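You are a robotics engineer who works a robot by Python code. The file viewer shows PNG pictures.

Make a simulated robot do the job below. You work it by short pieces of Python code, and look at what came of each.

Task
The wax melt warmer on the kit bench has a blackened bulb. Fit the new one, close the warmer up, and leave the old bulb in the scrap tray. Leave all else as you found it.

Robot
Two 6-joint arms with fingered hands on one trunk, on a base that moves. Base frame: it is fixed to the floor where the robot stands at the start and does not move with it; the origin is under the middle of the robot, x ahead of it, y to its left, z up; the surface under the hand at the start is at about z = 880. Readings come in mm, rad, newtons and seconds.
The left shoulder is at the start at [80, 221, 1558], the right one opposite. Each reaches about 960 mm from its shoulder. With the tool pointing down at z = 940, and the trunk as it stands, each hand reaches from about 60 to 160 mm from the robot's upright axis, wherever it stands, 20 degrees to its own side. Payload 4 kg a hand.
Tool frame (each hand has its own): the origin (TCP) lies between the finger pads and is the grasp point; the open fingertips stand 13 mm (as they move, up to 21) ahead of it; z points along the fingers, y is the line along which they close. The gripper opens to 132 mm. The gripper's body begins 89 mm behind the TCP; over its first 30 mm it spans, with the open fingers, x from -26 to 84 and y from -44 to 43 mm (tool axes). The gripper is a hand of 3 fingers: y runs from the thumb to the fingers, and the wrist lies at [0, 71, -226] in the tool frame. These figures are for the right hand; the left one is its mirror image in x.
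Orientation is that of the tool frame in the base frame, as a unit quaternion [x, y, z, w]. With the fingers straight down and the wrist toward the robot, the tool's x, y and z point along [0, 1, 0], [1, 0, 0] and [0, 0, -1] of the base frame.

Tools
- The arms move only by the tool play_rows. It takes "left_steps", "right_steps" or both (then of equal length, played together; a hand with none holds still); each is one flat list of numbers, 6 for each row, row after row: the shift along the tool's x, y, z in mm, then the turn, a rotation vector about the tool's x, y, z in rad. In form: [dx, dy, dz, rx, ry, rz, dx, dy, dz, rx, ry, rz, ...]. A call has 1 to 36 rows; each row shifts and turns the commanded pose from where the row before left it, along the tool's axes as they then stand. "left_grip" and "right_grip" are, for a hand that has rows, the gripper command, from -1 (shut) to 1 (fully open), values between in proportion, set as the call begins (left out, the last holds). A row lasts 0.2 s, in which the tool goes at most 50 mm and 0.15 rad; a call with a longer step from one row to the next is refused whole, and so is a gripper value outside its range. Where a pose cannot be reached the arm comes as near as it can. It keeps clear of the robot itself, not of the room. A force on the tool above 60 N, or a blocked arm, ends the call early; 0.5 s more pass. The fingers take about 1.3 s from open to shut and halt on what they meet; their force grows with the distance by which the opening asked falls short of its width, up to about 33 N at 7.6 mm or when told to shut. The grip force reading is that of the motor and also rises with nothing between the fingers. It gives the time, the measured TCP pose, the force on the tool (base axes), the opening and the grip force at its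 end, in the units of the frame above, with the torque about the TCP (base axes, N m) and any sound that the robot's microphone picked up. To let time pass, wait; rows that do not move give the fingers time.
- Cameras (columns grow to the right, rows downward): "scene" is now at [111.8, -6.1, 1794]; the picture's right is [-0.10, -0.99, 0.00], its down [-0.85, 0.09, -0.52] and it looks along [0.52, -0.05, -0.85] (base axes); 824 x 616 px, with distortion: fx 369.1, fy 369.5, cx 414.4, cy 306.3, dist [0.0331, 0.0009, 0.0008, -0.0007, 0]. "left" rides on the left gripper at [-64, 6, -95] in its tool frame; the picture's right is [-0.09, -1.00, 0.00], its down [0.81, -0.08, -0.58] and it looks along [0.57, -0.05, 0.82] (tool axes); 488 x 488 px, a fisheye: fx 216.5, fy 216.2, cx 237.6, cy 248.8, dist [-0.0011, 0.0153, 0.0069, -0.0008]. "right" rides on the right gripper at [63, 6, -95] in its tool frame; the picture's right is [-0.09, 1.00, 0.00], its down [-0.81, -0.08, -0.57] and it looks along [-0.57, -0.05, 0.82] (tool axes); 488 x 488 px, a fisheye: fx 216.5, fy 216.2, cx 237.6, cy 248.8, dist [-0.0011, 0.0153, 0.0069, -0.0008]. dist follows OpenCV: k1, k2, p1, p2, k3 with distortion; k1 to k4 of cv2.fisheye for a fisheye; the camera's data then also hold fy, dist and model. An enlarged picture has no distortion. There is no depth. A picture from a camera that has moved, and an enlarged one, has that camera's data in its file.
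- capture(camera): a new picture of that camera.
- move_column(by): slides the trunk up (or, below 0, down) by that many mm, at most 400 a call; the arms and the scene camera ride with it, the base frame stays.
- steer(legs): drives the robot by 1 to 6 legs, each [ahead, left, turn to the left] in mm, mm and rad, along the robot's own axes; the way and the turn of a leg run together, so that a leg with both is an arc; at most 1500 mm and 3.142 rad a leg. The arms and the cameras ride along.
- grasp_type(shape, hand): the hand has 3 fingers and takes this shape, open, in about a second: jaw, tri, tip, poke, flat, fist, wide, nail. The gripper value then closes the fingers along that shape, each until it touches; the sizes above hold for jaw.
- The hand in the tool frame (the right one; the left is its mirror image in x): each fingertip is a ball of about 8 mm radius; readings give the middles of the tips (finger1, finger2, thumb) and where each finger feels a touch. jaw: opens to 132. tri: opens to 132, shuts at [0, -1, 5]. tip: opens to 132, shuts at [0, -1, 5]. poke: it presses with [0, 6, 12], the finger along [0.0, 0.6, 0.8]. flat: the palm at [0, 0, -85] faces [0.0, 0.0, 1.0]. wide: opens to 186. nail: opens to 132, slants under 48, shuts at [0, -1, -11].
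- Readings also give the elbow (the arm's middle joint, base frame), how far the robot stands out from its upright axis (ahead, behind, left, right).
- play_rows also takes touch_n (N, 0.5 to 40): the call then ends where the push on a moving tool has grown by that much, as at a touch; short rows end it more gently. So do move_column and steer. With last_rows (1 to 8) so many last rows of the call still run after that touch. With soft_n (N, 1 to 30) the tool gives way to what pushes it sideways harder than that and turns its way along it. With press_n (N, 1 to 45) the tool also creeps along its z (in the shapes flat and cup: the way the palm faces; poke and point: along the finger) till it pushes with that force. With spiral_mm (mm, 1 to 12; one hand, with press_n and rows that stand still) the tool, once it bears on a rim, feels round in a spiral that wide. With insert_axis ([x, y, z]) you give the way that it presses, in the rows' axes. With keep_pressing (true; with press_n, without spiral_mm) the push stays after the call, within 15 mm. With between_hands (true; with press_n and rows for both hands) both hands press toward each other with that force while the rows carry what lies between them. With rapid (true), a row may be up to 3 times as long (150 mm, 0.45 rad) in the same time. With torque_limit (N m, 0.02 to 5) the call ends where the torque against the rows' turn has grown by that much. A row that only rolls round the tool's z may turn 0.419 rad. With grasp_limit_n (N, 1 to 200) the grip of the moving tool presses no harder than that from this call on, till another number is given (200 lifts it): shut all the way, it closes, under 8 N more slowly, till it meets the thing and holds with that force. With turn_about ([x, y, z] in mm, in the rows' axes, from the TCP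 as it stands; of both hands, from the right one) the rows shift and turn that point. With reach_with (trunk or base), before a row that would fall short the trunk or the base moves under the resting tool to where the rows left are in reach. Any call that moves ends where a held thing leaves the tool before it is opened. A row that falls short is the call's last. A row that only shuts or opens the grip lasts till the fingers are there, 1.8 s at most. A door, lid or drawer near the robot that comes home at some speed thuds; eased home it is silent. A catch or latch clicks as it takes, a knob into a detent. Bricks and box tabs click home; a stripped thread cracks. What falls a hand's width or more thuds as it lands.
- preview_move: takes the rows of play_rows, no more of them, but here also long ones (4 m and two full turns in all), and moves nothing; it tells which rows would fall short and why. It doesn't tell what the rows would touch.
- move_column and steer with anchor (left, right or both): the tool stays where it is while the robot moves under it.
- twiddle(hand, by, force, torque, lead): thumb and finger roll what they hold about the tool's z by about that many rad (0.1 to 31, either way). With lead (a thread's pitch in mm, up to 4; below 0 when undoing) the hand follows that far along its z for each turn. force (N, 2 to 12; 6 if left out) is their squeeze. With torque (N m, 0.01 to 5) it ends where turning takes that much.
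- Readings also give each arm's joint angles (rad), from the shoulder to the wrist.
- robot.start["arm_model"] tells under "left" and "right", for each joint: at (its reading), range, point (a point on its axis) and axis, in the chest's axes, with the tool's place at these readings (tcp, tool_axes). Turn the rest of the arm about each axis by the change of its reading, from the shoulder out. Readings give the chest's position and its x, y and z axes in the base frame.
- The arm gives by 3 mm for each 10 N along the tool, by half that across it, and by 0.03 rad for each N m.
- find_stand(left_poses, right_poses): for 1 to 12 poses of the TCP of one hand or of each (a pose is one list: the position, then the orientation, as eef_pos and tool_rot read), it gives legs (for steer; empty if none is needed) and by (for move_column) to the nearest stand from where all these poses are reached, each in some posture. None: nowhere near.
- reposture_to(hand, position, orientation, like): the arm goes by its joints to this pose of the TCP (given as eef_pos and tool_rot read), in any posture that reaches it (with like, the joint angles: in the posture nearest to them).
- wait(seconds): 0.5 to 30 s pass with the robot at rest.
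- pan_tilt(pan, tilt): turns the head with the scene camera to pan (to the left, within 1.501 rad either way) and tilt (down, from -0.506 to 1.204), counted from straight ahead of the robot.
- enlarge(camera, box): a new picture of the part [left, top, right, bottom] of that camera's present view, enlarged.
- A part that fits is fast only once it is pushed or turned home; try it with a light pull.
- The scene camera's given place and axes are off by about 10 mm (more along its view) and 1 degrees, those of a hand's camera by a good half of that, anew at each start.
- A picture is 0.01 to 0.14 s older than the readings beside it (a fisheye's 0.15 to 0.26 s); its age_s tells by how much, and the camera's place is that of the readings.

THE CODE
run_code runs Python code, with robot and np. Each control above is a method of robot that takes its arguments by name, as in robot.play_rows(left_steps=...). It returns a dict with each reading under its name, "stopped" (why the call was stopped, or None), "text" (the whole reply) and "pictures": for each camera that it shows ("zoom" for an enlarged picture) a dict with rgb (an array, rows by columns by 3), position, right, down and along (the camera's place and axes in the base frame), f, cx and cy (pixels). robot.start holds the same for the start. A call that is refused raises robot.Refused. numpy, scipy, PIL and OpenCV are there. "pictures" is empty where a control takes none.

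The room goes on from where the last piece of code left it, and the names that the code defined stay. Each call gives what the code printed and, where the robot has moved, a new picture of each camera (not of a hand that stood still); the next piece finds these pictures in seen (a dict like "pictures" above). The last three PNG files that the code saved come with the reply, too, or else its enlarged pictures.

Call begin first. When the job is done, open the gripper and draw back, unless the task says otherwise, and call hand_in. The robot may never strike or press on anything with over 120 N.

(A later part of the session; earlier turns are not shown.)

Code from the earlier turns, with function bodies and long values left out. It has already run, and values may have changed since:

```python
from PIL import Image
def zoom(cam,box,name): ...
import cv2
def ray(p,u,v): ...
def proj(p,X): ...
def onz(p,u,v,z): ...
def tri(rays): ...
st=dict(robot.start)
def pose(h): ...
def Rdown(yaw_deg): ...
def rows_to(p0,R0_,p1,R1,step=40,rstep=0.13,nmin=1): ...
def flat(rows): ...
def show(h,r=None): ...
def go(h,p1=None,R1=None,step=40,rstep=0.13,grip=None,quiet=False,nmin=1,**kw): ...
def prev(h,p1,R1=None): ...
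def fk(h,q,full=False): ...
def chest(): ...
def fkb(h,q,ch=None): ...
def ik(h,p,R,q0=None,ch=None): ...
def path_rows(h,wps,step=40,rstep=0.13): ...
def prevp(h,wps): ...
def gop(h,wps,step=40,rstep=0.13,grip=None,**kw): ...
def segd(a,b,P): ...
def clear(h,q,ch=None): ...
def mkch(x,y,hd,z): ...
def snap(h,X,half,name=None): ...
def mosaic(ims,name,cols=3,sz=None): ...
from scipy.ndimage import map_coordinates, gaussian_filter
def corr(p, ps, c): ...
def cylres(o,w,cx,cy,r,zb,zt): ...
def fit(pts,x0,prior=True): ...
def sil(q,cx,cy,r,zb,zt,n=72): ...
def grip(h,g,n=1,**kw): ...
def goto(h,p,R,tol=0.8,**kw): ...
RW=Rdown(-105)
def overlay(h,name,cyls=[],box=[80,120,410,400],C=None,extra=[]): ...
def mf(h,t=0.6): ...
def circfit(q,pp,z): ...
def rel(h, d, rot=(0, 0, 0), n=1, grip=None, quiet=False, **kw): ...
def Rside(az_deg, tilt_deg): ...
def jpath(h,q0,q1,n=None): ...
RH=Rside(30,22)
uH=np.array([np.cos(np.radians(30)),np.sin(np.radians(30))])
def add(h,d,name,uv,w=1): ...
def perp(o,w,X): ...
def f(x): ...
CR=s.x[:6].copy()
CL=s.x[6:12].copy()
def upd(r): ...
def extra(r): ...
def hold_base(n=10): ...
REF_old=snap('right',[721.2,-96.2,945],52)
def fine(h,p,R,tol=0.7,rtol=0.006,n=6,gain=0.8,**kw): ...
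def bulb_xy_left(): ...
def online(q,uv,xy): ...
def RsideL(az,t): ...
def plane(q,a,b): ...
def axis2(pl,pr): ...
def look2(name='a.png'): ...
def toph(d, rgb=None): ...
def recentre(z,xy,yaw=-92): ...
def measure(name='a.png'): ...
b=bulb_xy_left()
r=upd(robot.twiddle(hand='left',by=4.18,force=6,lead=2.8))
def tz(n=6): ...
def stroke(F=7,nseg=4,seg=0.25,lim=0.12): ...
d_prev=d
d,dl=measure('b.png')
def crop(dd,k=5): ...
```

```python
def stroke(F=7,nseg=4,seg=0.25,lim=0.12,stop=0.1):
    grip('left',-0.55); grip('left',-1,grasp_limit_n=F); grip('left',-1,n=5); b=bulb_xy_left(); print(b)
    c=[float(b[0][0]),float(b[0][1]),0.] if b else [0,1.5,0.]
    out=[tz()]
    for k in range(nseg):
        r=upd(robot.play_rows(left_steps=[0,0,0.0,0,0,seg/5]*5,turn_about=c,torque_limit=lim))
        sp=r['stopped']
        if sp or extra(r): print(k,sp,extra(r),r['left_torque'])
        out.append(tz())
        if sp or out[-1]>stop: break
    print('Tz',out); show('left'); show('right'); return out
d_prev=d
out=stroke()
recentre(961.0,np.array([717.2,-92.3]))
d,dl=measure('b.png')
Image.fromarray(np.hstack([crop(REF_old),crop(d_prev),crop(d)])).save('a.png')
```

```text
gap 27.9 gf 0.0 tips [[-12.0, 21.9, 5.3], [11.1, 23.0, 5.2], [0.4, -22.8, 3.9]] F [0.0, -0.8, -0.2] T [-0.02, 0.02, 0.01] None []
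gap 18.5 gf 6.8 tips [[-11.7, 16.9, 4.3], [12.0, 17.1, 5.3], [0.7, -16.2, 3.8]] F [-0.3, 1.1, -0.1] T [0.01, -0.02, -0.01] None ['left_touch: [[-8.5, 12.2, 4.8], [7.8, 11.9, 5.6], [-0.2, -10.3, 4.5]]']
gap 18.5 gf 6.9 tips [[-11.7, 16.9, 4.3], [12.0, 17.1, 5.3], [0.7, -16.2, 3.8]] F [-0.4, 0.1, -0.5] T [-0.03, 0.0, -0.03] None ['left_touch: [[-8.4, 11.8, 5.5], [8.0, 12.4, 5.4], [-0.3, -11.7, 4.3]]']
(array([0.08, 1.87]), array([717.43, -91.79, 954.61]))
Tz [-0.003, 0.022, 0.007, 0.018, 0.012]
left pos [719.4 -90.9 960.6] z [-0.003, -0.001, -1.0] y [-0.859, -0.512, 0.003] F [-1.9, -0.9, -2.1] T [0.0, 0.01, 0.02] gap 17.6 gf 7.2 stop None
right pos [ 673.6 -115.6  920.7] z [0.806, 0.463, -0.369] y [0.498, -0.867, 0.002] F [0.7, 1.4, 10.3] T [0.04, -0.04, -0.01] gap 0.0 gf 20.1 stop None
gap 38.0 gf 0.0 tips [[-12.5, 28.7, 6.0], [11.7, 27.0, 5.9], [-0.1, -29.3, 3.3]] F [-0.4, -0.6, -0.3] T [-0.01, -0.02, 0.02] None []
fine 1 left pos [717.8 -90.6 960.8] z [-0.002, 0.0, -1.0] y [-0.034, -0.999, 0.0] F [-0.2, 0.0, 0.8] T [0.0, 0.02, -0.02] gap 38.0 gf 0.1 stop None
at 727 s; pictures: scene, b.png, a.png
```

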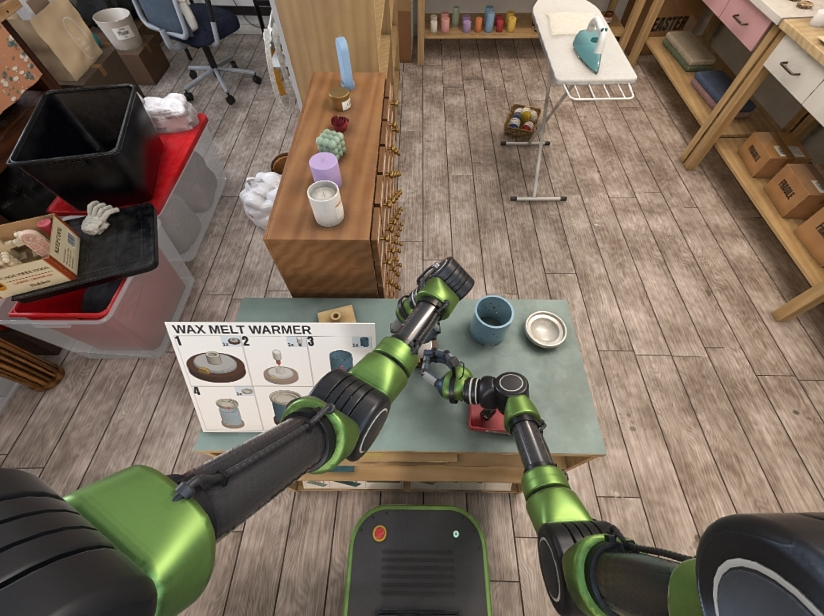

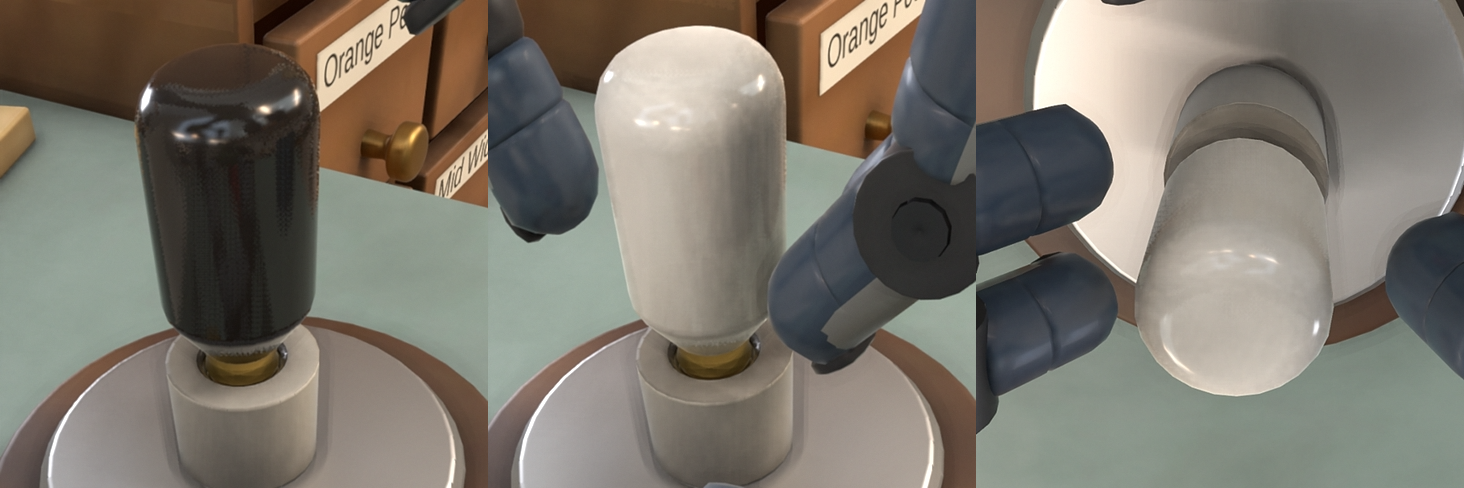

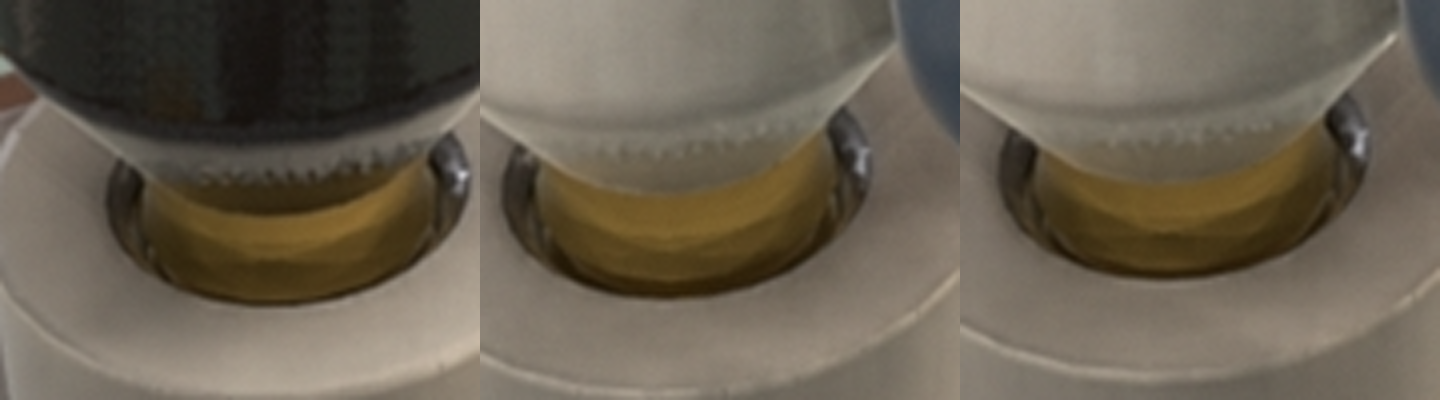

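```python
d_prev=d
recentre(960.5,np.array([718.3,-92.3]))
out=stroke(F=8,nseg=5,seg=0.2)
```

```text
gap 38.0 gf 0.1 tips [[-12.5, 28.7, 6.0], [11.7, 27.0, 5.9], [-0.1, -29.3, 3.3]] F [-0.4, -0.1, -0.4] T [0.0, 0.01, 0.01] None []
fine 0 left pos [717.8 -90.4 960.8] z [-0.002, 0.002, -1.0] y [-0.034, -0.999, -0.002] F [1.0, -0.5, -0.7] T [-0.01, -0.01, 0.0] gap 38.0 gf 0.0 stop None
gap 31.2 gf 0.1 tips [[-12.0, 22.7, 5.1], [11.6, 23.8, 5.0], [-0.2, -24.2, 4.2]] F [0.6, -0.1, 0.7] T [-0.04, -0.04, 0.03] None []
gap 19.3 gf 8.3 tips [[-11.3, 17.5, 4.6], [12.7, 17.3, 5.9], [-0.7, -16.9, 3.4]] F [-0.8, -0.2, -0.1] T [-0.01, 0.02, 0.03] None ['left_touch: [[-9.0, 12.6, 5.5], [7.0, 12.8, 5.3], [-0.7, -10.9, 4.0]]']
gap 19.5 gf 8.2 tips [[-11.5, 16.4, 4.9], [12.7, 17.3, 5.9], [0.8, -16.9, 3.6]] F [-0.7, 0.2, 0.8] T [0.03, 0.0, 0.01] None ['left_touch: [[-9.5, 12.1, 4.8], [6.6, 12.1, 4.4], [0.4, -11.8, 4.4]]']
(array([-1.26,  1.72]), array([716.38, -92.08, 955.7 ]))
Tz [0.017, 0.04, 0.083, 0.102]
left pos [718.4 -90.7 960.3] z [-0.003, -0.003, -1.0] y [-0.593, -0.805, 0.004] F [0.2, -1.8, -0.3] T [-0.03, 0.0, 0.1] gap 20.0 gf 8.0 stop None
right pos [ 673.4 -115.5  920.8] z [0.806, 0.464, -0.368] y [0.499, -0.866, 0.001] F [-0.4, 1.1, 11.2] T [0.06, -0.01, -0.04] gap 0.0 gf 19.8 stop None
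at 744 s; pictures: scene, left
```

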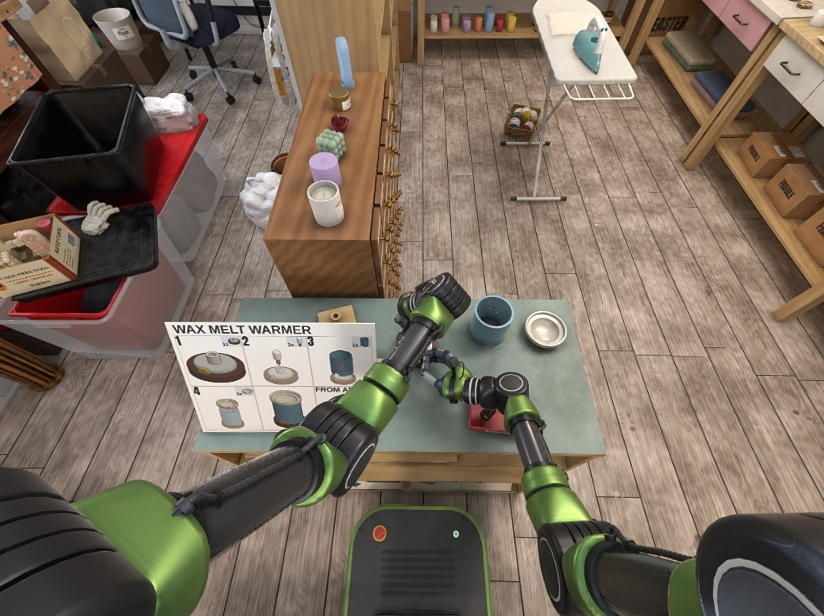

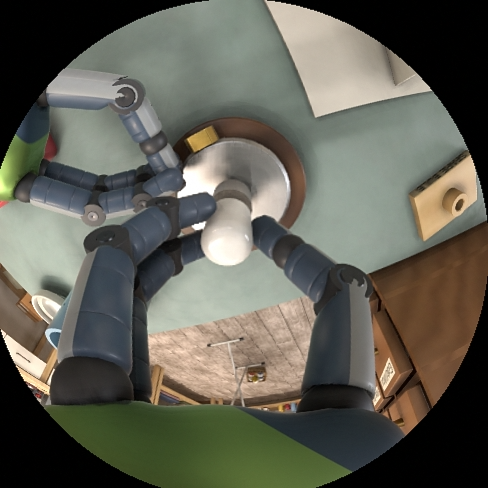

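```python
out=[tz(8)]
for k in range(3):
    r=upd(robot.play_rows(left_steps=[0,0,0,0,0,0.03]*4,turn_about=[-0.8,1.7,0.],torque_limit=0.1))
    print(r['stopped'],extra(r),r['left_torque'])
    out.append(tz(8))
    if r['stopped'] or out[-1]>0.135: break
print(out); show('left'); show('right')
```

```text
None [] [0.0, -0.02, 0.02]
None [] [0.0, -0.01, 0.08]
None [] [0.0, 0.01, 0.12]
[0.086, 0.039, 0.106, 0.131]
left pos [718.7 -92.5 959.3] z [-0.0, -0.004, -1.0] y [-0.837, -0.546, 0.003] F [1.7, -1.6, 0.3] T [0.02, -0.02, 0.13] gap 18.8 gf 7.9 stop None
right pos [ 672.9 -115.8  920.3] z [0.804, 0.463, -0.373] y [0.5, -0.866, 0.002] F [-0.7, 1.4, 11.5] T [0.08, -0.02, 0.01] gap 0.0 gf 19.7 stop None
at 757 s; pictures: scene, left
```

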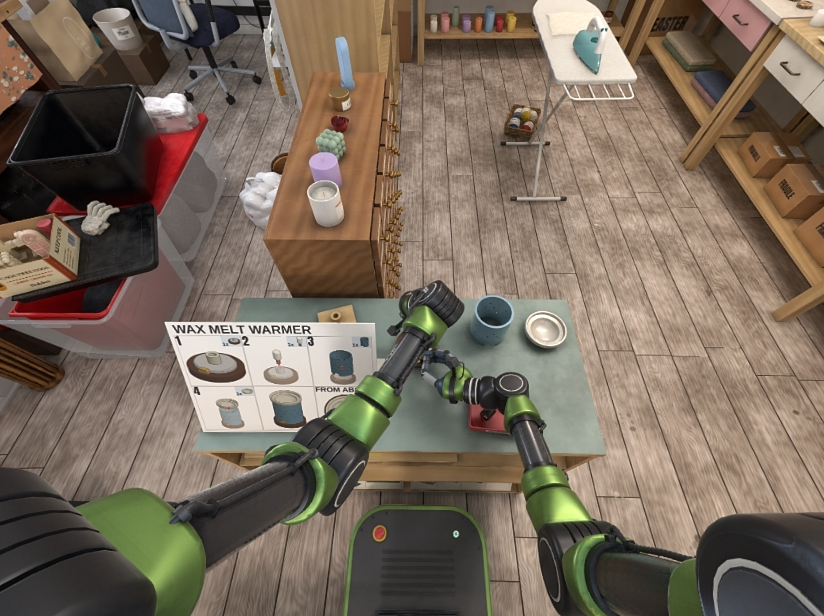

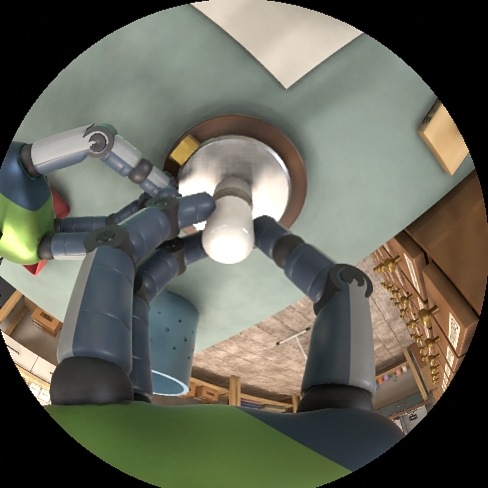

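```python
recentre(961.0,np.array([717.5,-92.3]))
d,dl=measure('b.png')
Image.fromarray(np.hstack([crop(REF_old),crop(d_prev),crop(d)])).save('a.png')
```

```text
gap 39.6 gf 0.2 tips [[-12.9, 26.6, 5.0], [12.3, 28.0, 4.7], [-0.4, -29.2, 3.7]] F [-0.7, 0.3, 0.6] T [-0.01, 0.01, 0.01] None []
fine 3 left pos [718.6 -91.5 960.6] z [0.002, -0.004, -1.0] y [-0.03, -1.0, 0.004] F [-0.7, 0.4, 0.7] T [0.0, -0.02, -0.01] gap 40.1 gf 0.1 stop None
at 764 s; pictures: scene, left, b.png, a.png
```

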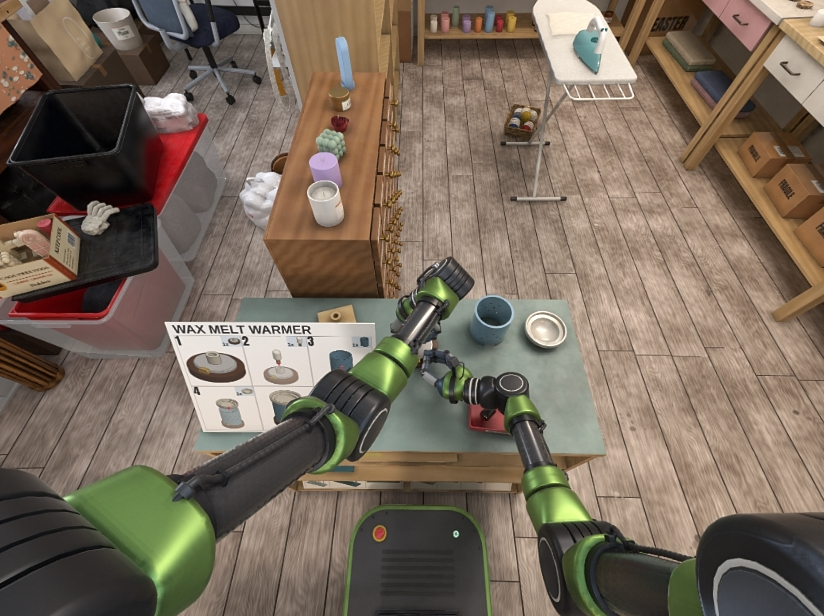

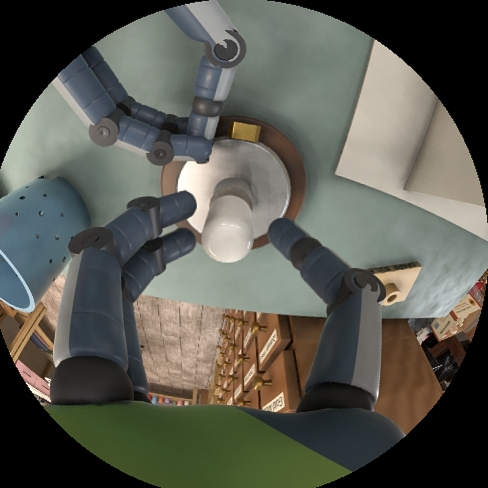

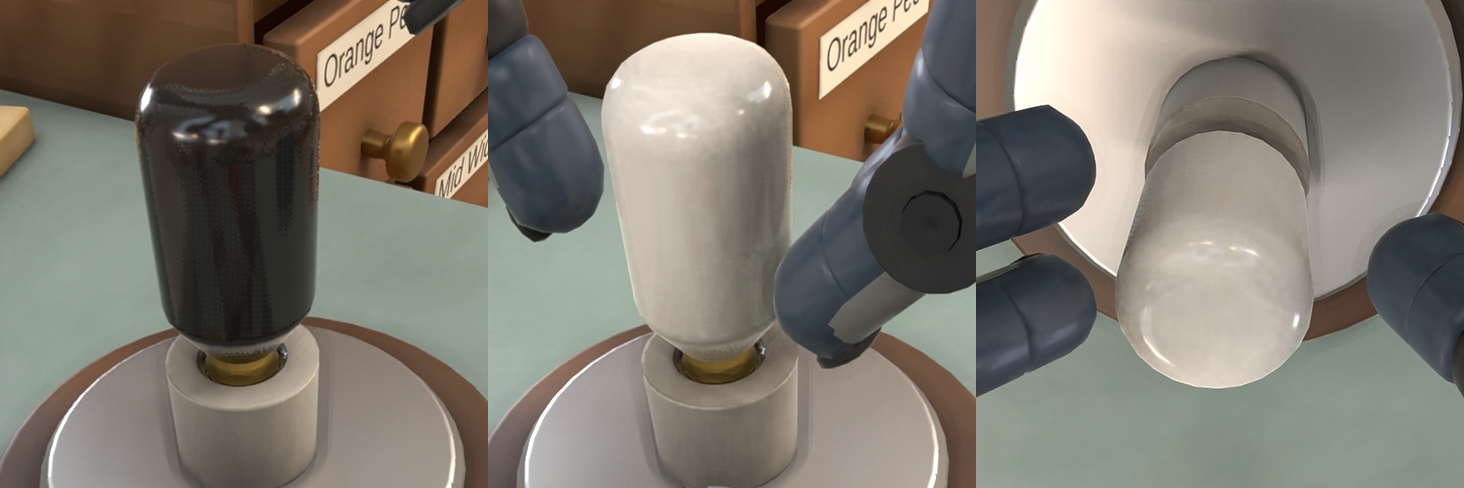

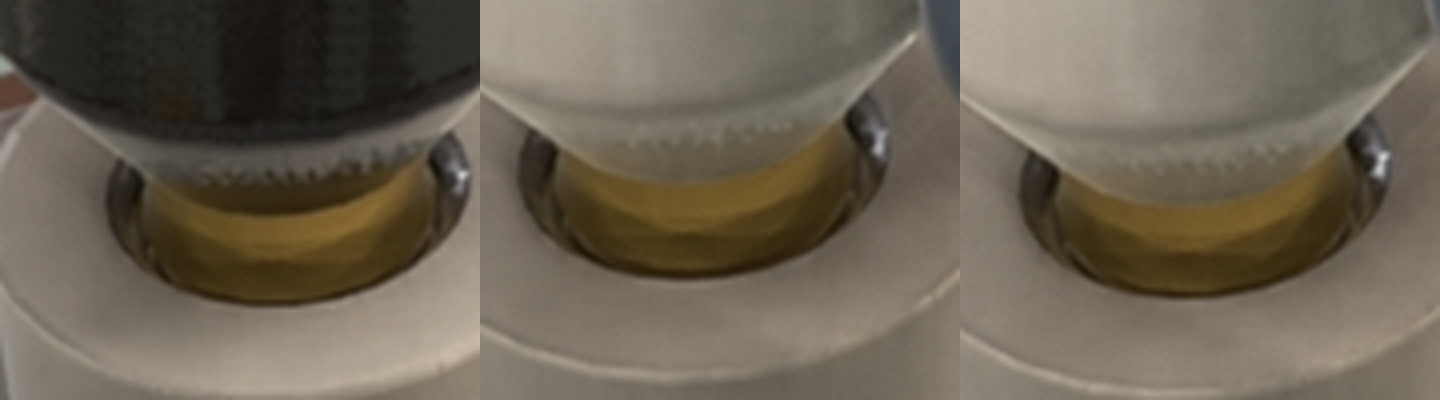

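```python
out=stroke(F=8,nseg=5,seg=0.1,lim=0.12,stop=0.1)
r=rel('left',[0,0,3],n=6,touch_n=3); print(extra(r))
rel('left',[0,0,-1],n=2)
grip('left',-0.35)
go('left',pose('left')[0],Rdown(-98),rstep=0.1)
rel('left',[0,0,45],n=9,touch_n=3)
mf('left')
d,dl=measure('b.png')
```

```text
gap 28.3 gf 0.0 tips [[-12.2, 20.6, 5.3], [12.1, 22.7, 5.2], [-0.2, -20.8, 3.3]] F [0.1, 0.5, -0.6] T [0.02, -0.01, 0.01] None []
gap 18.8 gf 6.4 tips [[-11.5, 17.0, 5.7], [12.3, 15.8, 4.8], [-0.8, -17.9, 4.0]] F [-0.5, -1.3, 0.0] T [-0.06, 0.0, 0.01] None ['left_touch: [[-8.0, 11.8, 5.5], [7.3, 11.5, 5.0], [-1.3, -9.8, 3.5]]']
gap 18.8 gf 7.7 tips [[-11.5, 17.0, 5.7], [12.1, 15.5, 5.0], [-0.8, -17.9, 4.0]] F [-0.3, -0.8, 0.1] T [-0.05, 0.01, 0.02] None ['left_touch: [[-8.8, 11.3, 5.2], [6.9, 10.9, 5.0], [-0.9, -10.2, 4.2]]']
(array([-1.2 ,  1.85]), array([717.47, -93.43, 955.5 ]))
Tz [0.0, 0.118]
left pos [718.  -91.2 960. ] z [-0.004, -0.004, -1.0] y [-0.126, -0.992, 0.004] F [0.8, -2.4, 1.3] T [-0.05, -0.01, 0.12] gap 17.5 gf 8.3 stop None
right pos [ 672.5 -116.3  919.6] z [0.805, 0.464, -0.371] y [0.499, -0.866, -0.0] F [-0.8, 0.3, 11.4] T [0.08, 0.02, 0.02] gap 0.0 gf 19.5 stop None
left pos [718.  -91.9 963. ] z [-0.004, -0.002, -1.0] y [-0.126, -0.992, 0.002] F [0.4, -2.7, -3.2] T [0.0, 0.02, 0.08] gap 17.1 gf 7.8 stop None
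[]
left pos [718.  -91.8 963.1] z [-0.002, -0.002, -1.0] y [-0.126, -0.992, 0.002] F [0.1, -0.8, -1.9] T [-0.01, -0.01, 0.15] gap 17.1 gf 8.4 stop None
gap 43.2 gf 0.1 tips [[-12.0, 30.4, 4.5], [11.9, 29.4, 5.0], [-0.3, -30.4, 4.1]] F [0.2, 0.3, -0.6] T [0.05, 0.02, 0.0] None []
left pos [719.  -90.8 961.5] z [0.002, -0.002, -1.0] y [-0.136, -0.991, 0.002] F [0.0, -0.7, -0.1] T [-0.02, -0.02, 0.01] gap 43.1 gf 0.0 stop None
left pos [ 717.5  -92.2 1007.4] z [0.004, -0.002, -1.0] y [-0.136, -0.991, 0.002] F [0.2, 0.3, -0.2] T [-0.01, -0.02, -0.03] gap 43.1 gf 0.1 stop None
at 781 s; pictures: scene, left, b.png
```

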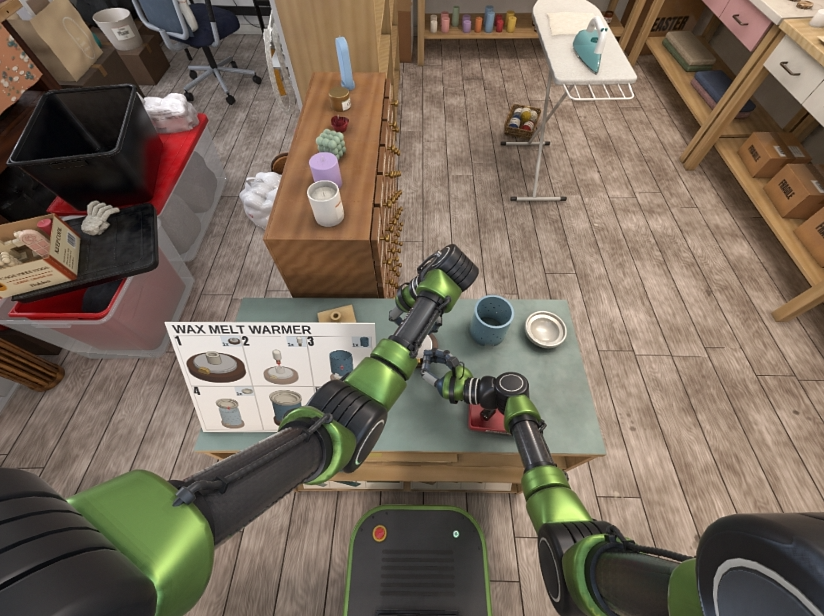

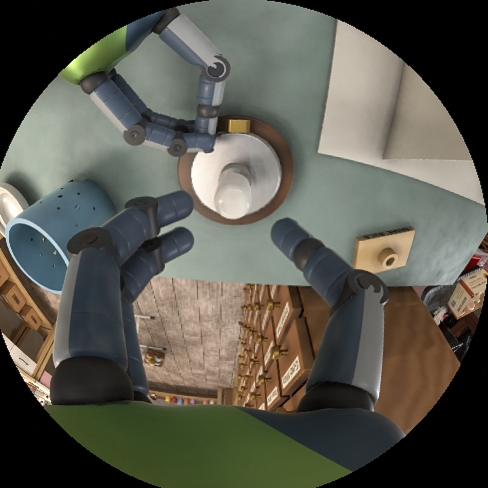

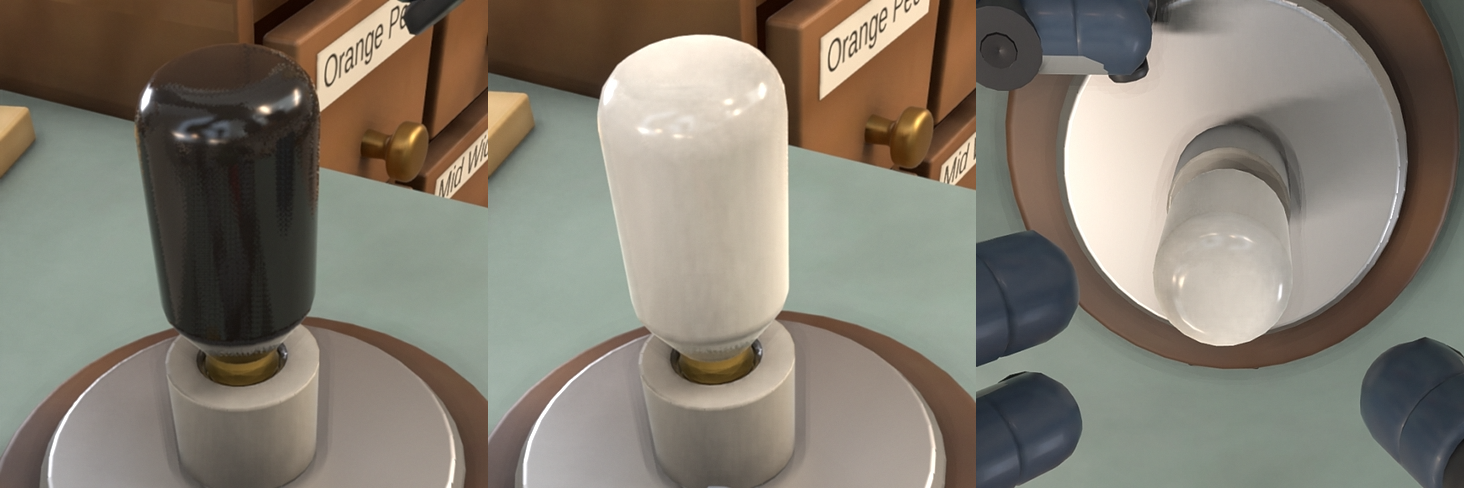

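```python
rel('right',[0,0,14],n=5)
P,R=pose('right')
gop('right',[(P+np.r_[-60*uH,25],RH),(P+np.r_[-70*uH,70],RH)],step=20)
mf('left'); BL=snap('left',[718,-93,905],80)
gop('left',[([750,-90,1045],Rdown(-102)),([815,-20,1060],Rdown(-105)),([835,100,1070],Rdown(-112))],step=20)
mf('left')
SB1=zoom('scene',[385,310,455,375],'b.png')
Image.fromarray(BL['z']['rgb']).save('a.png')
```

```text
right pos [ 671.8 -115.1  929.8] z [0.805, 0.463, -0.371] y [0.498, -0.867, -0.001] F [0.4, 0.4, 0.3] T [0.01, 0.03, -0.01] gap 0.0 gf 19.8 stop None
right pos [ 612.8 -151.5  998.5] z [0.803, 0.46, -0.379] y [0.499, -0.866, 0.005] F [0.1, -0.4, 0.4] T [0.0, 0.0, -0.01] gap 0.0 gf 20.2 stop None
left pos [ 836.6  100.6 1070. ] z [-0.005, 0.007, -1.0] y [-0.375, -0.927, -0.005] F [0.3, -0.2, 0.0] T [0.01, 0.0, -0.03] gap 43.1 gf 0.0 stop None
at 789 s; pictures: scene, right, left, b.png, a.png
```

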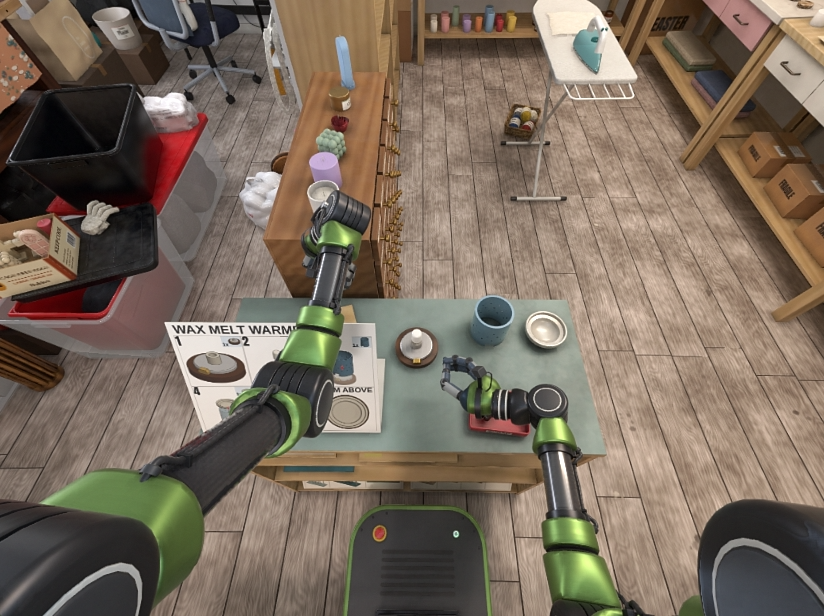

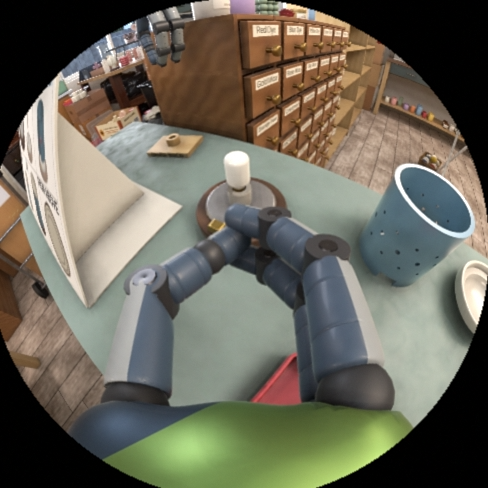

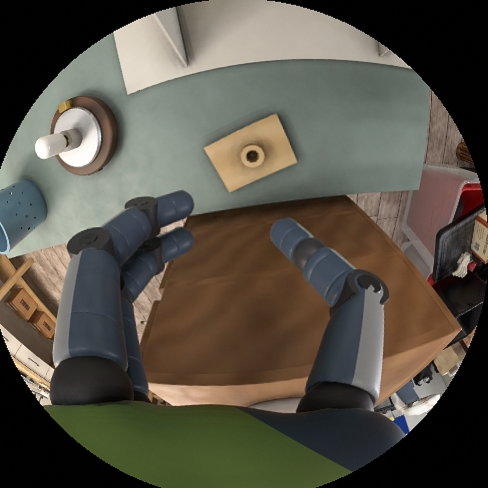

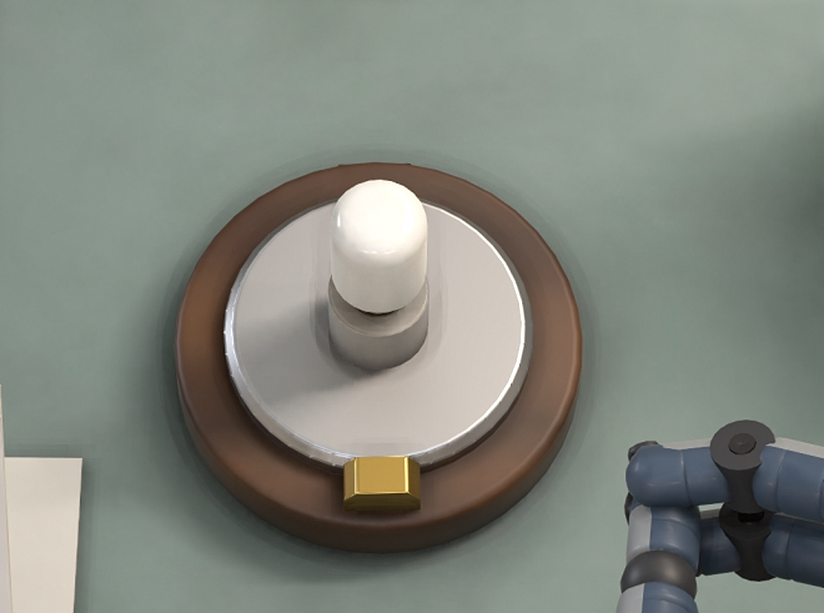

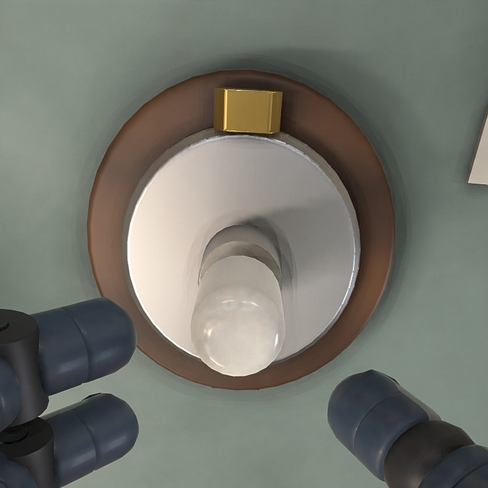

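```python
BC2=np.array([717.3,-92.2])
ql=corr(BL['z'],BL['pose'],CL)
print('plate',circfit(ql,[(124,250),(360,250),(160,330),(335,315),(165,160),(325,168)],904), 'key',onz(ql,248,110,911))
go('right',pose('right')[0]+[10,0,35],step=15)
qa,e=ik('right',[640,-260,1110],Rdown(-135),[0.01,0.09,0,2.04,0.54,-1.64,2.4])
w=[(P,R) for P,R,_,_ in jpath('right',st['right_joint angles'],qa)]
print([p.round() for p,_ in w[::4]])
w[-1]=(np.array([640,-260,1110.]),Rdown(-135))
rows=path_rows('right',w,50,0.149)
r=robot.preview_move(right_steps=flat(rows[:36])); print(len(rows),r['text'])
if 'every row' in r['text']:
    gop('right',w,step=50,rstep=0.149)
    grip('right',1.0)
    gop('right',[([752,-295.5,1050],RW)],step=25)
    mf('right')
    q,o=overlay('right','a.png',[(752.4,-295.6,49.5,984,984.5)],box=[130,100,350,320])
```

```text
plate (array([718.61, -92.14,  43.1 ]), array([ 0.75,  1.1 , -0.32, -0.63, -0.44, -0.46])) key [670.1  -88.04 911.  ]
right pos [ 622.1 -150.3 1035.2] z [0.802, 0.46, -0.38] y [0.5, -0.866, 0.005] F [-0.6, 0.0, 0.0] T [0.0, 0.04, -0.01] gap 0.0 gf 20.4 stop None
[array([ 623., -156., 1034.]), array([ 636., -176., 1027.]), array([ 642., -202., 1029.]), array([ 644., -228., 1043.]), array([ 642., -248., 1068.]), array([ 640., -259., 1101.])]
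22 every row is in reach
right fingertips at the last pose, as now bent (base frame): [[647.0, -269.0, 1106.0], [632.0, -250.0, 1107.0], [640.0, -259.0, 1109.0]]
right pos [ 643.2 -259.3 1110. ] z [0.004, 0.0, -1.0] y [-0.706, -0.708, -0.003] F [-0.2, 0.2, -0.2] T [0.01, 0.03, -0.01] gap 0.0 gf 19.7 stop None
gap 131.4 gf 0.1 tips [[10.9, 73.0, 5.8], [-11.7, 72.1, 6.3], [-0.3, -74.1, 3.9]] F [-0.2, 0.4, 0.1] T [-0.01, -0.01, -0.01] None []
right pos [ 748.8 -296.3 1049.9] z [-0.006, 0.001, -1.0] y [-0.262, -0.965, 0.001] F [0.3, 0.6, -0.7] T [-0.01, -0.01, 0.01] gap 131.4 gf 0.0 stop None
at 798 s; pictures: scene, right, a.png
```

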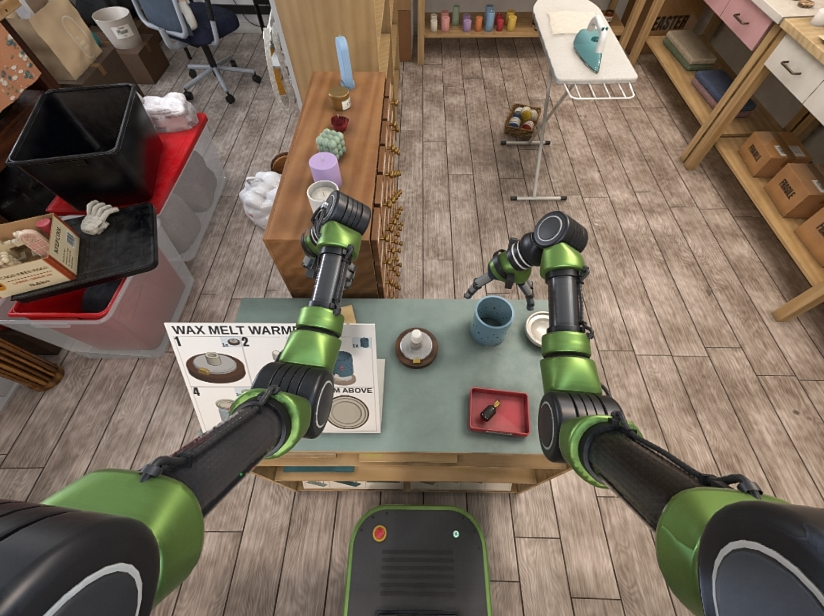

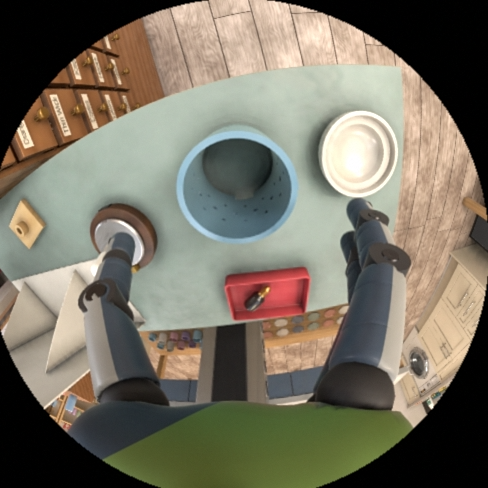

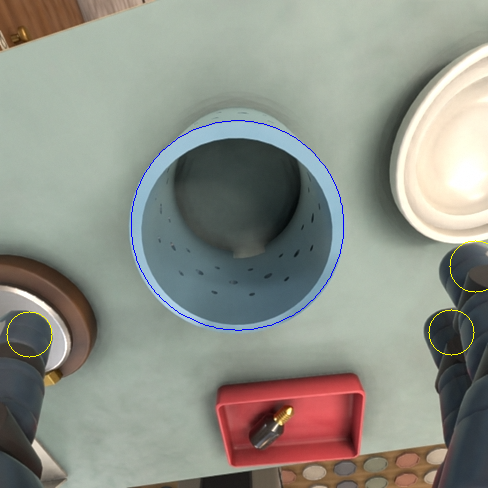

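```python
go('right',[752.4,-295.6,1005],RW,step=15)
go('right',[752.4,-295.6,966],RW,step=6,touch_n=3)
fine('right',np.array([752.4,-295.6,963.3]),RW,n=4)
grip('right',0.62); grip('right',0.2,grasp_limit_n=7); grip('right',0.1,grasp_limit_n=15)
SLV_PICK2=pose('right'); print(mf('right'))
rel('right',[0,0,10],n=5); print(mf('right'))
rel('right',[0,0,125],n=10)
RW2=Rdown(-102)
gop('right',[(np.r_[BC2+[0,0.5],1098],RW2)],step=18)
fine('right',np.r_[BC2+[0,0.5],1085],RW2,n=4,touch_n=3)
mf('right')
SV=snap('right',[717,-92,930],75,'a.png')
zoom('scene',[375,270,465,380],'b.png');
```

```text
right pos [ 753.6 -295.  1005.7] z [0.0, -0.0, -1.0] y [-0.26, -0.966, 0.0] F [-0.1, 0.2, 0.3] T [-0.02, 0.0, 0.01] gap 131.4 gf 0.0 stop None
right pos [ 751.3 -296.2  967.9] z [0.0, 0.002, -1.0] y [-0.26, -0.966, -0.002] F [-0.4, 0.1, -0.6] T [0.0, 0.0, -0.01] gap 131.4 gf 0.1 stop None
fine 2 right pos [ 752.3 -295.9  963. ] z [0.0, 0.002, -1.0] y [-0.26, -0.966, -0.002] F [0.1, 0.5, 0.6] T [-0.01, -0.02, -0.01] gap 131.4 gf 0.1 stop None
gap 106.6 gf 0.1 tips [[12.5, 60.8, 5.4], [-12.6, 60.7, 4.8], [0.7, -62.6, 3.5]] F [-0.2, 0.6, 0.7] T [-0.01, -0.05, 0.02] None []
gap 92.2 gf 7.1 tips [[12.0, 54.7, 4.9], [-12.1, 54.9, 5.7], [0.4, -55.3, 4.2]] F [-0.4, 0.0, 0.2] T [-0.03, -0.01, -0.01] None ['right_touch: [[11.5, 48.0, 4.9], [-8.3, 49.7, 5.5], [1.9, -48.3, 4.2]]']
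gap 89.9 gf 14.8 tips [[12.6, 53.8, 5.2], [-12.1, 54.9, 5.7], [-0.3, -53.8, 3.9]] F [-1.6, 0.5, 0.2] T [-0.16, 0.05, 0.02] None ['right_touch: [[10.2, 49.0, 4.6], [-9.2, 50.0, 5.4], [0.6, -48.0, 4.1]]']
[-0.37  0.97 -0.52]
right pos [ 754.  -296.4  972.4] z [0.0, 0.002, -1.0] y [-0.26, -0.966, -0.002] F [0.1, 0.2, -4.2] T [-0.02, 0.02, 0.01] gap 89.9 gf 14.9 stop None
[-0.18  0.05 -3.55]
right pos [ 751.9 -295.2 1097.2] z [0.002, 0.002, -1.0] y [-0.26, -0.966, -0.002] F [0.1, -0.4, -4.3] T [0.01, -0.01, -0.04] gap 89.9 gf 14.8 stop None
right pos [ 719.8  -91.7 1097.8] z [0.004, -0.004, -1.0] y [-0.203, -0.979, 0.004] F [-0.3, 0.7, -3.7] T [0.01, 0.02, -0.02] gap 89.9 gf 15.8 stop None
fine 3 right pos [ 716.   -92.6 1087. ] z [0.003, 0.006, -1.0] y [-0.211, -0.977, -0.006] F [0.1, 0.1, -4.5] T [-0.03, 0.02, 0.0] gap 89.9 gf 14.5 stop None
at 819 s; pictures: scene, right, a.png, b.png
```

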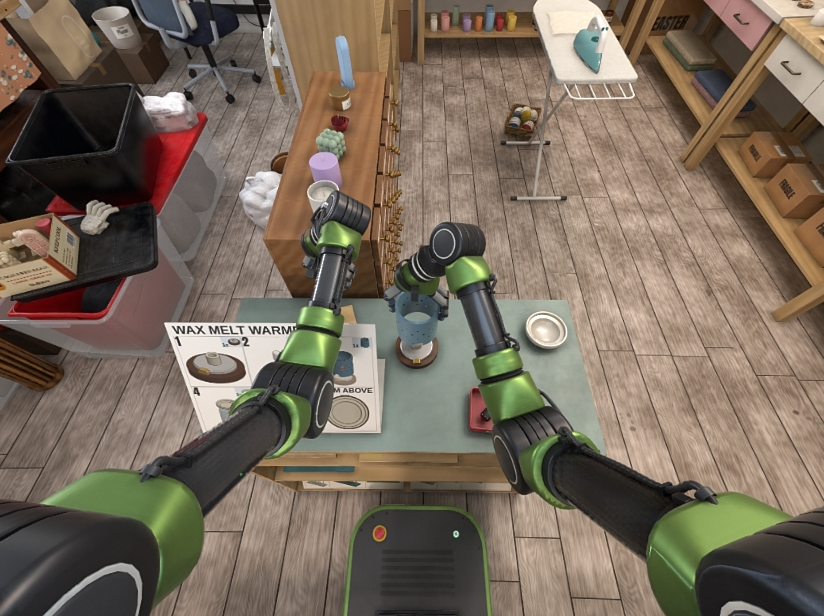

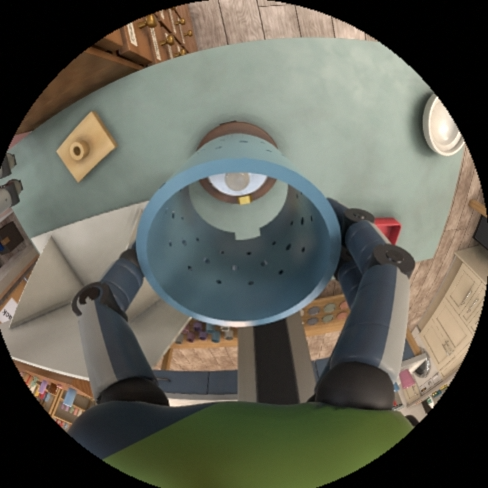

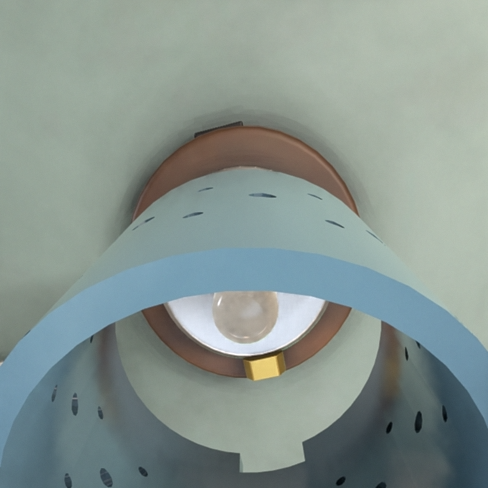

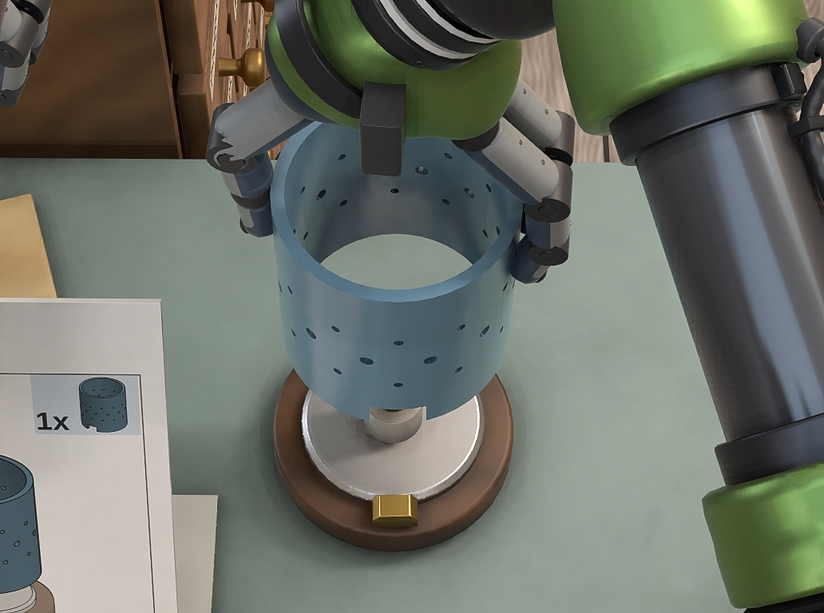

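```python
q=corr(SV['z'],SV['pose'],CR); zb=SV['pose'][0][2]-83
c,e=circfit(q,[(116,330),(130,385),(175,430),(239,453),(303,441),(355,400),(380,335)],zb); print('sleeve bottom',c,e)
n1=onz(q,239,453,zb); n2=onz(q,303,441,zb); nm=(n1+n2)/2
print('notch',nm,np.linalg.norm(n1-n2),np.degrees(np.arctan2(*(nm[:2]-c[:2])[::-1])))
cb,e=circfit(q,[(134,215),(175,152),(255,126),(320,158),(358,212),(145,315),(185,360),(240,378),(315,355),(350,310)],899); print('base',cb,e)
k=onz(q,264,368,911); print('key',k,np.degrees(np.arctan2(*(k[:2]-cb[:2])[::-1])))
go('right',np.r_[BC2+[0.3,0.3],1010],RW2,step=6,touch_n=2.5)
fine('right',np.r_[BC2+[0.3,0.3],1000],RW2,n=4,touch_n=2.5); print(mf('right'))
SV=snap('right',[717,-92,910],70); SLl=snap('left',[717,-92,925],45)
mosaic([SV['z']['rgb'],SLl['z']['rgb']],'a.png',cols=2)
zoom('scene',[385,310,455,375],'b.png');
```

```text
sleeve bottom [717.57 -92.09  44.27] [-0.2   0.52 -0.48  0.18 -0.06  0.1  -0.06]
notch [ 675.17  -88.36 1004.1 ] 24.763452134308633 174.97142016611076
base [716.28 -90.37  57.67] [-0.21  0.24  0.74 -0.76  0.19 -0.55  0.2   0.27  0.35 -0.47]
key [668.56 -85.79 911.  ] 174.5191448380539
right pos [ 718.4  -90.7 1011.6] z [0.001, 0.006, -1.0] y [-0.201, -0.98, -0.006] F [-0.1, -0.5, -3.6] T [-0.03, -0.02, -0.01] gap 89.9 gf 14.9 stop None
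fine 3 right pos [ 718.9  -94.2 1000.5] z [-0.0, -0.004, -1.0] y [-0.211, -0.978, 0.004] F [-0.1, -0.2, -3.3] T [0.0, -0.01, -0.02] gap 89.9 gf 14.7 stop None
[-0.17 -0.19 -3.67]
at 826 s; pictures: scene, right, a.png, b.png
```

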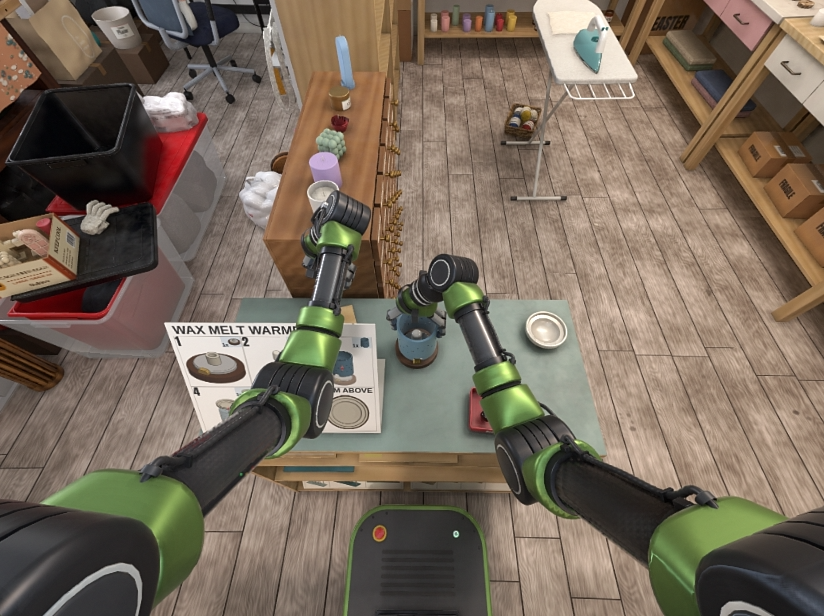

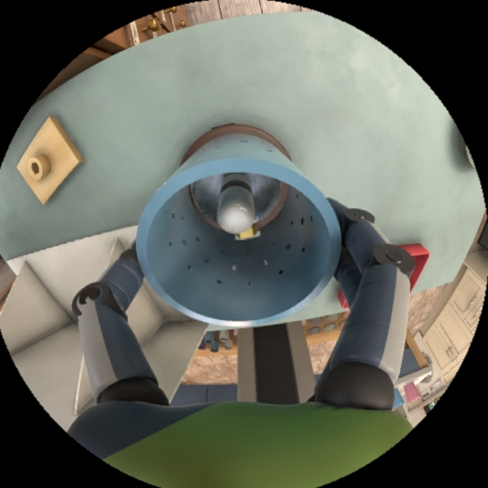

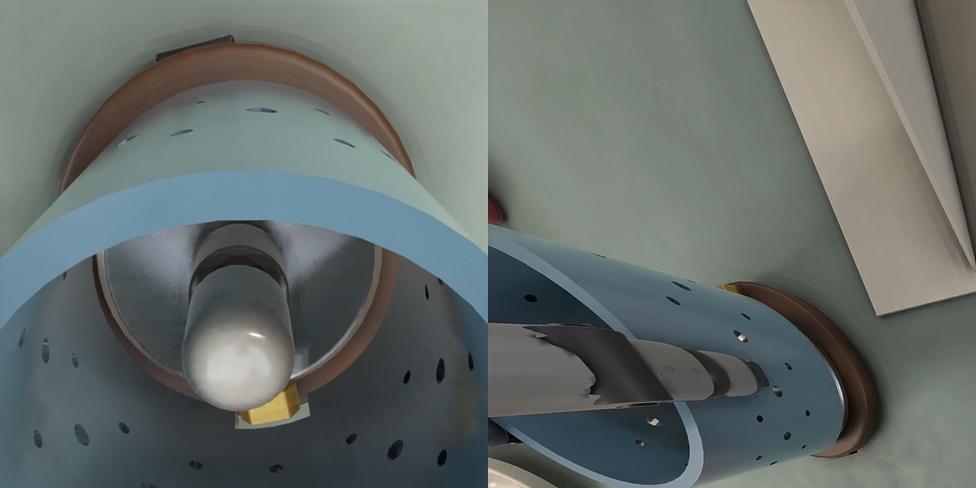

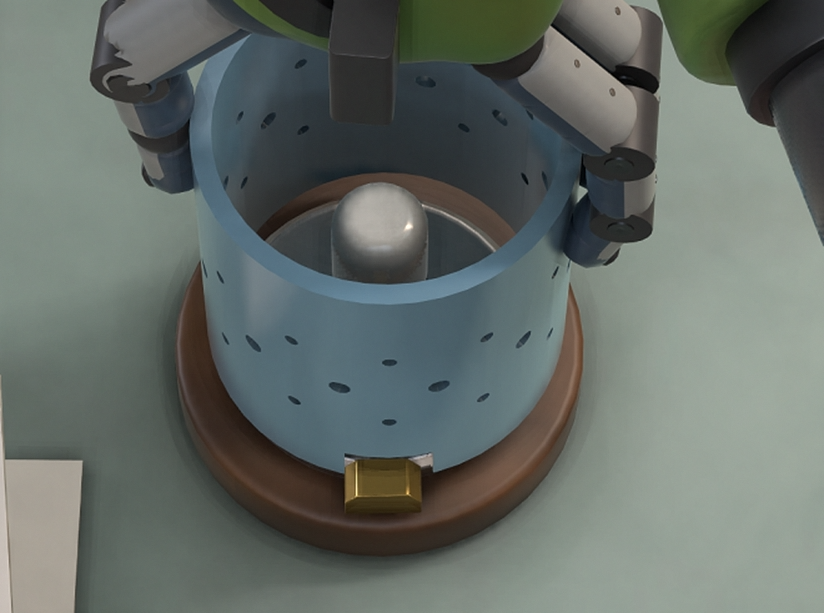

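```python
q=corr(SV['z'],SV['pose'],CR); zb=SV['pose'][0][2]-83
def refine(q,c,z,angs,sign,ch,span=4):
    im=q['rgb'].astype(float); g=gaussian_filter(ch(im),0.8); pts=[]
    for a in np.radians(angs):
        rr=np.arange(c[2]-span/2,c[2]+span/2,0.05); X=np.c_[c[0]+rr*np.cos(a),c[1]+rr*np.sin(a),np.full_like(rr,z)]
        L=proj(q,X); pr=map_coordinates(g,[L[:,1],L[:,0]],order=1); k=(sign*np.gradient(pr)).argmax(); pts.append(tuple(L[k]))
    return pts
angs=list(range(85,150,8))+list(range(198,265,8))
cs,e=circfit(q,[(92,260),(110,330),(150,375),(190,397),(305,398),(360,360),(397,270)],zb)
cp,e=circfit(q,[(105,255),(125,325),(183,372),(300,378),(350,345),(381,260)],905)
print(cs,cp)
ps=refine(q,cs,zb,angs,-1,lambda im:im[...,0]-im[...,2],3); pp=refine(q,cp,905,angs,1,lambda im:im[...,0]-im[...,2],3)
cs,e1=circfit(q,ps,zb); cp,e2=circfit(q,pp,905); print(cs,np.std(e1),cp,np.std(e2))
dlt=cp[:2]-cs[:2]; print(dlt)
o=q['rgb'].copy()
for u in ps: cv2.circle(o,tuple(np.round(u).astype(int)),1,(255,0,0),-1)
for u in pp: cv2.circle(o,tuple(np.round(u).astype(int)),1,(0,255,0),-1)
Image.fromarray(cv2.resize(o,None,fx=1.6,fy=1.6)).save('a.png')
```

```text
[716.15 -91.97  44.51] [715.01 -91.2   42.83]
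[716.86 -91.81  44.23] 0.12321647246766582 [717.39 -91.74  44.4 ] 0.7294806355015603
[0.53 0.07]
at 826 s; pictures: a.png
```

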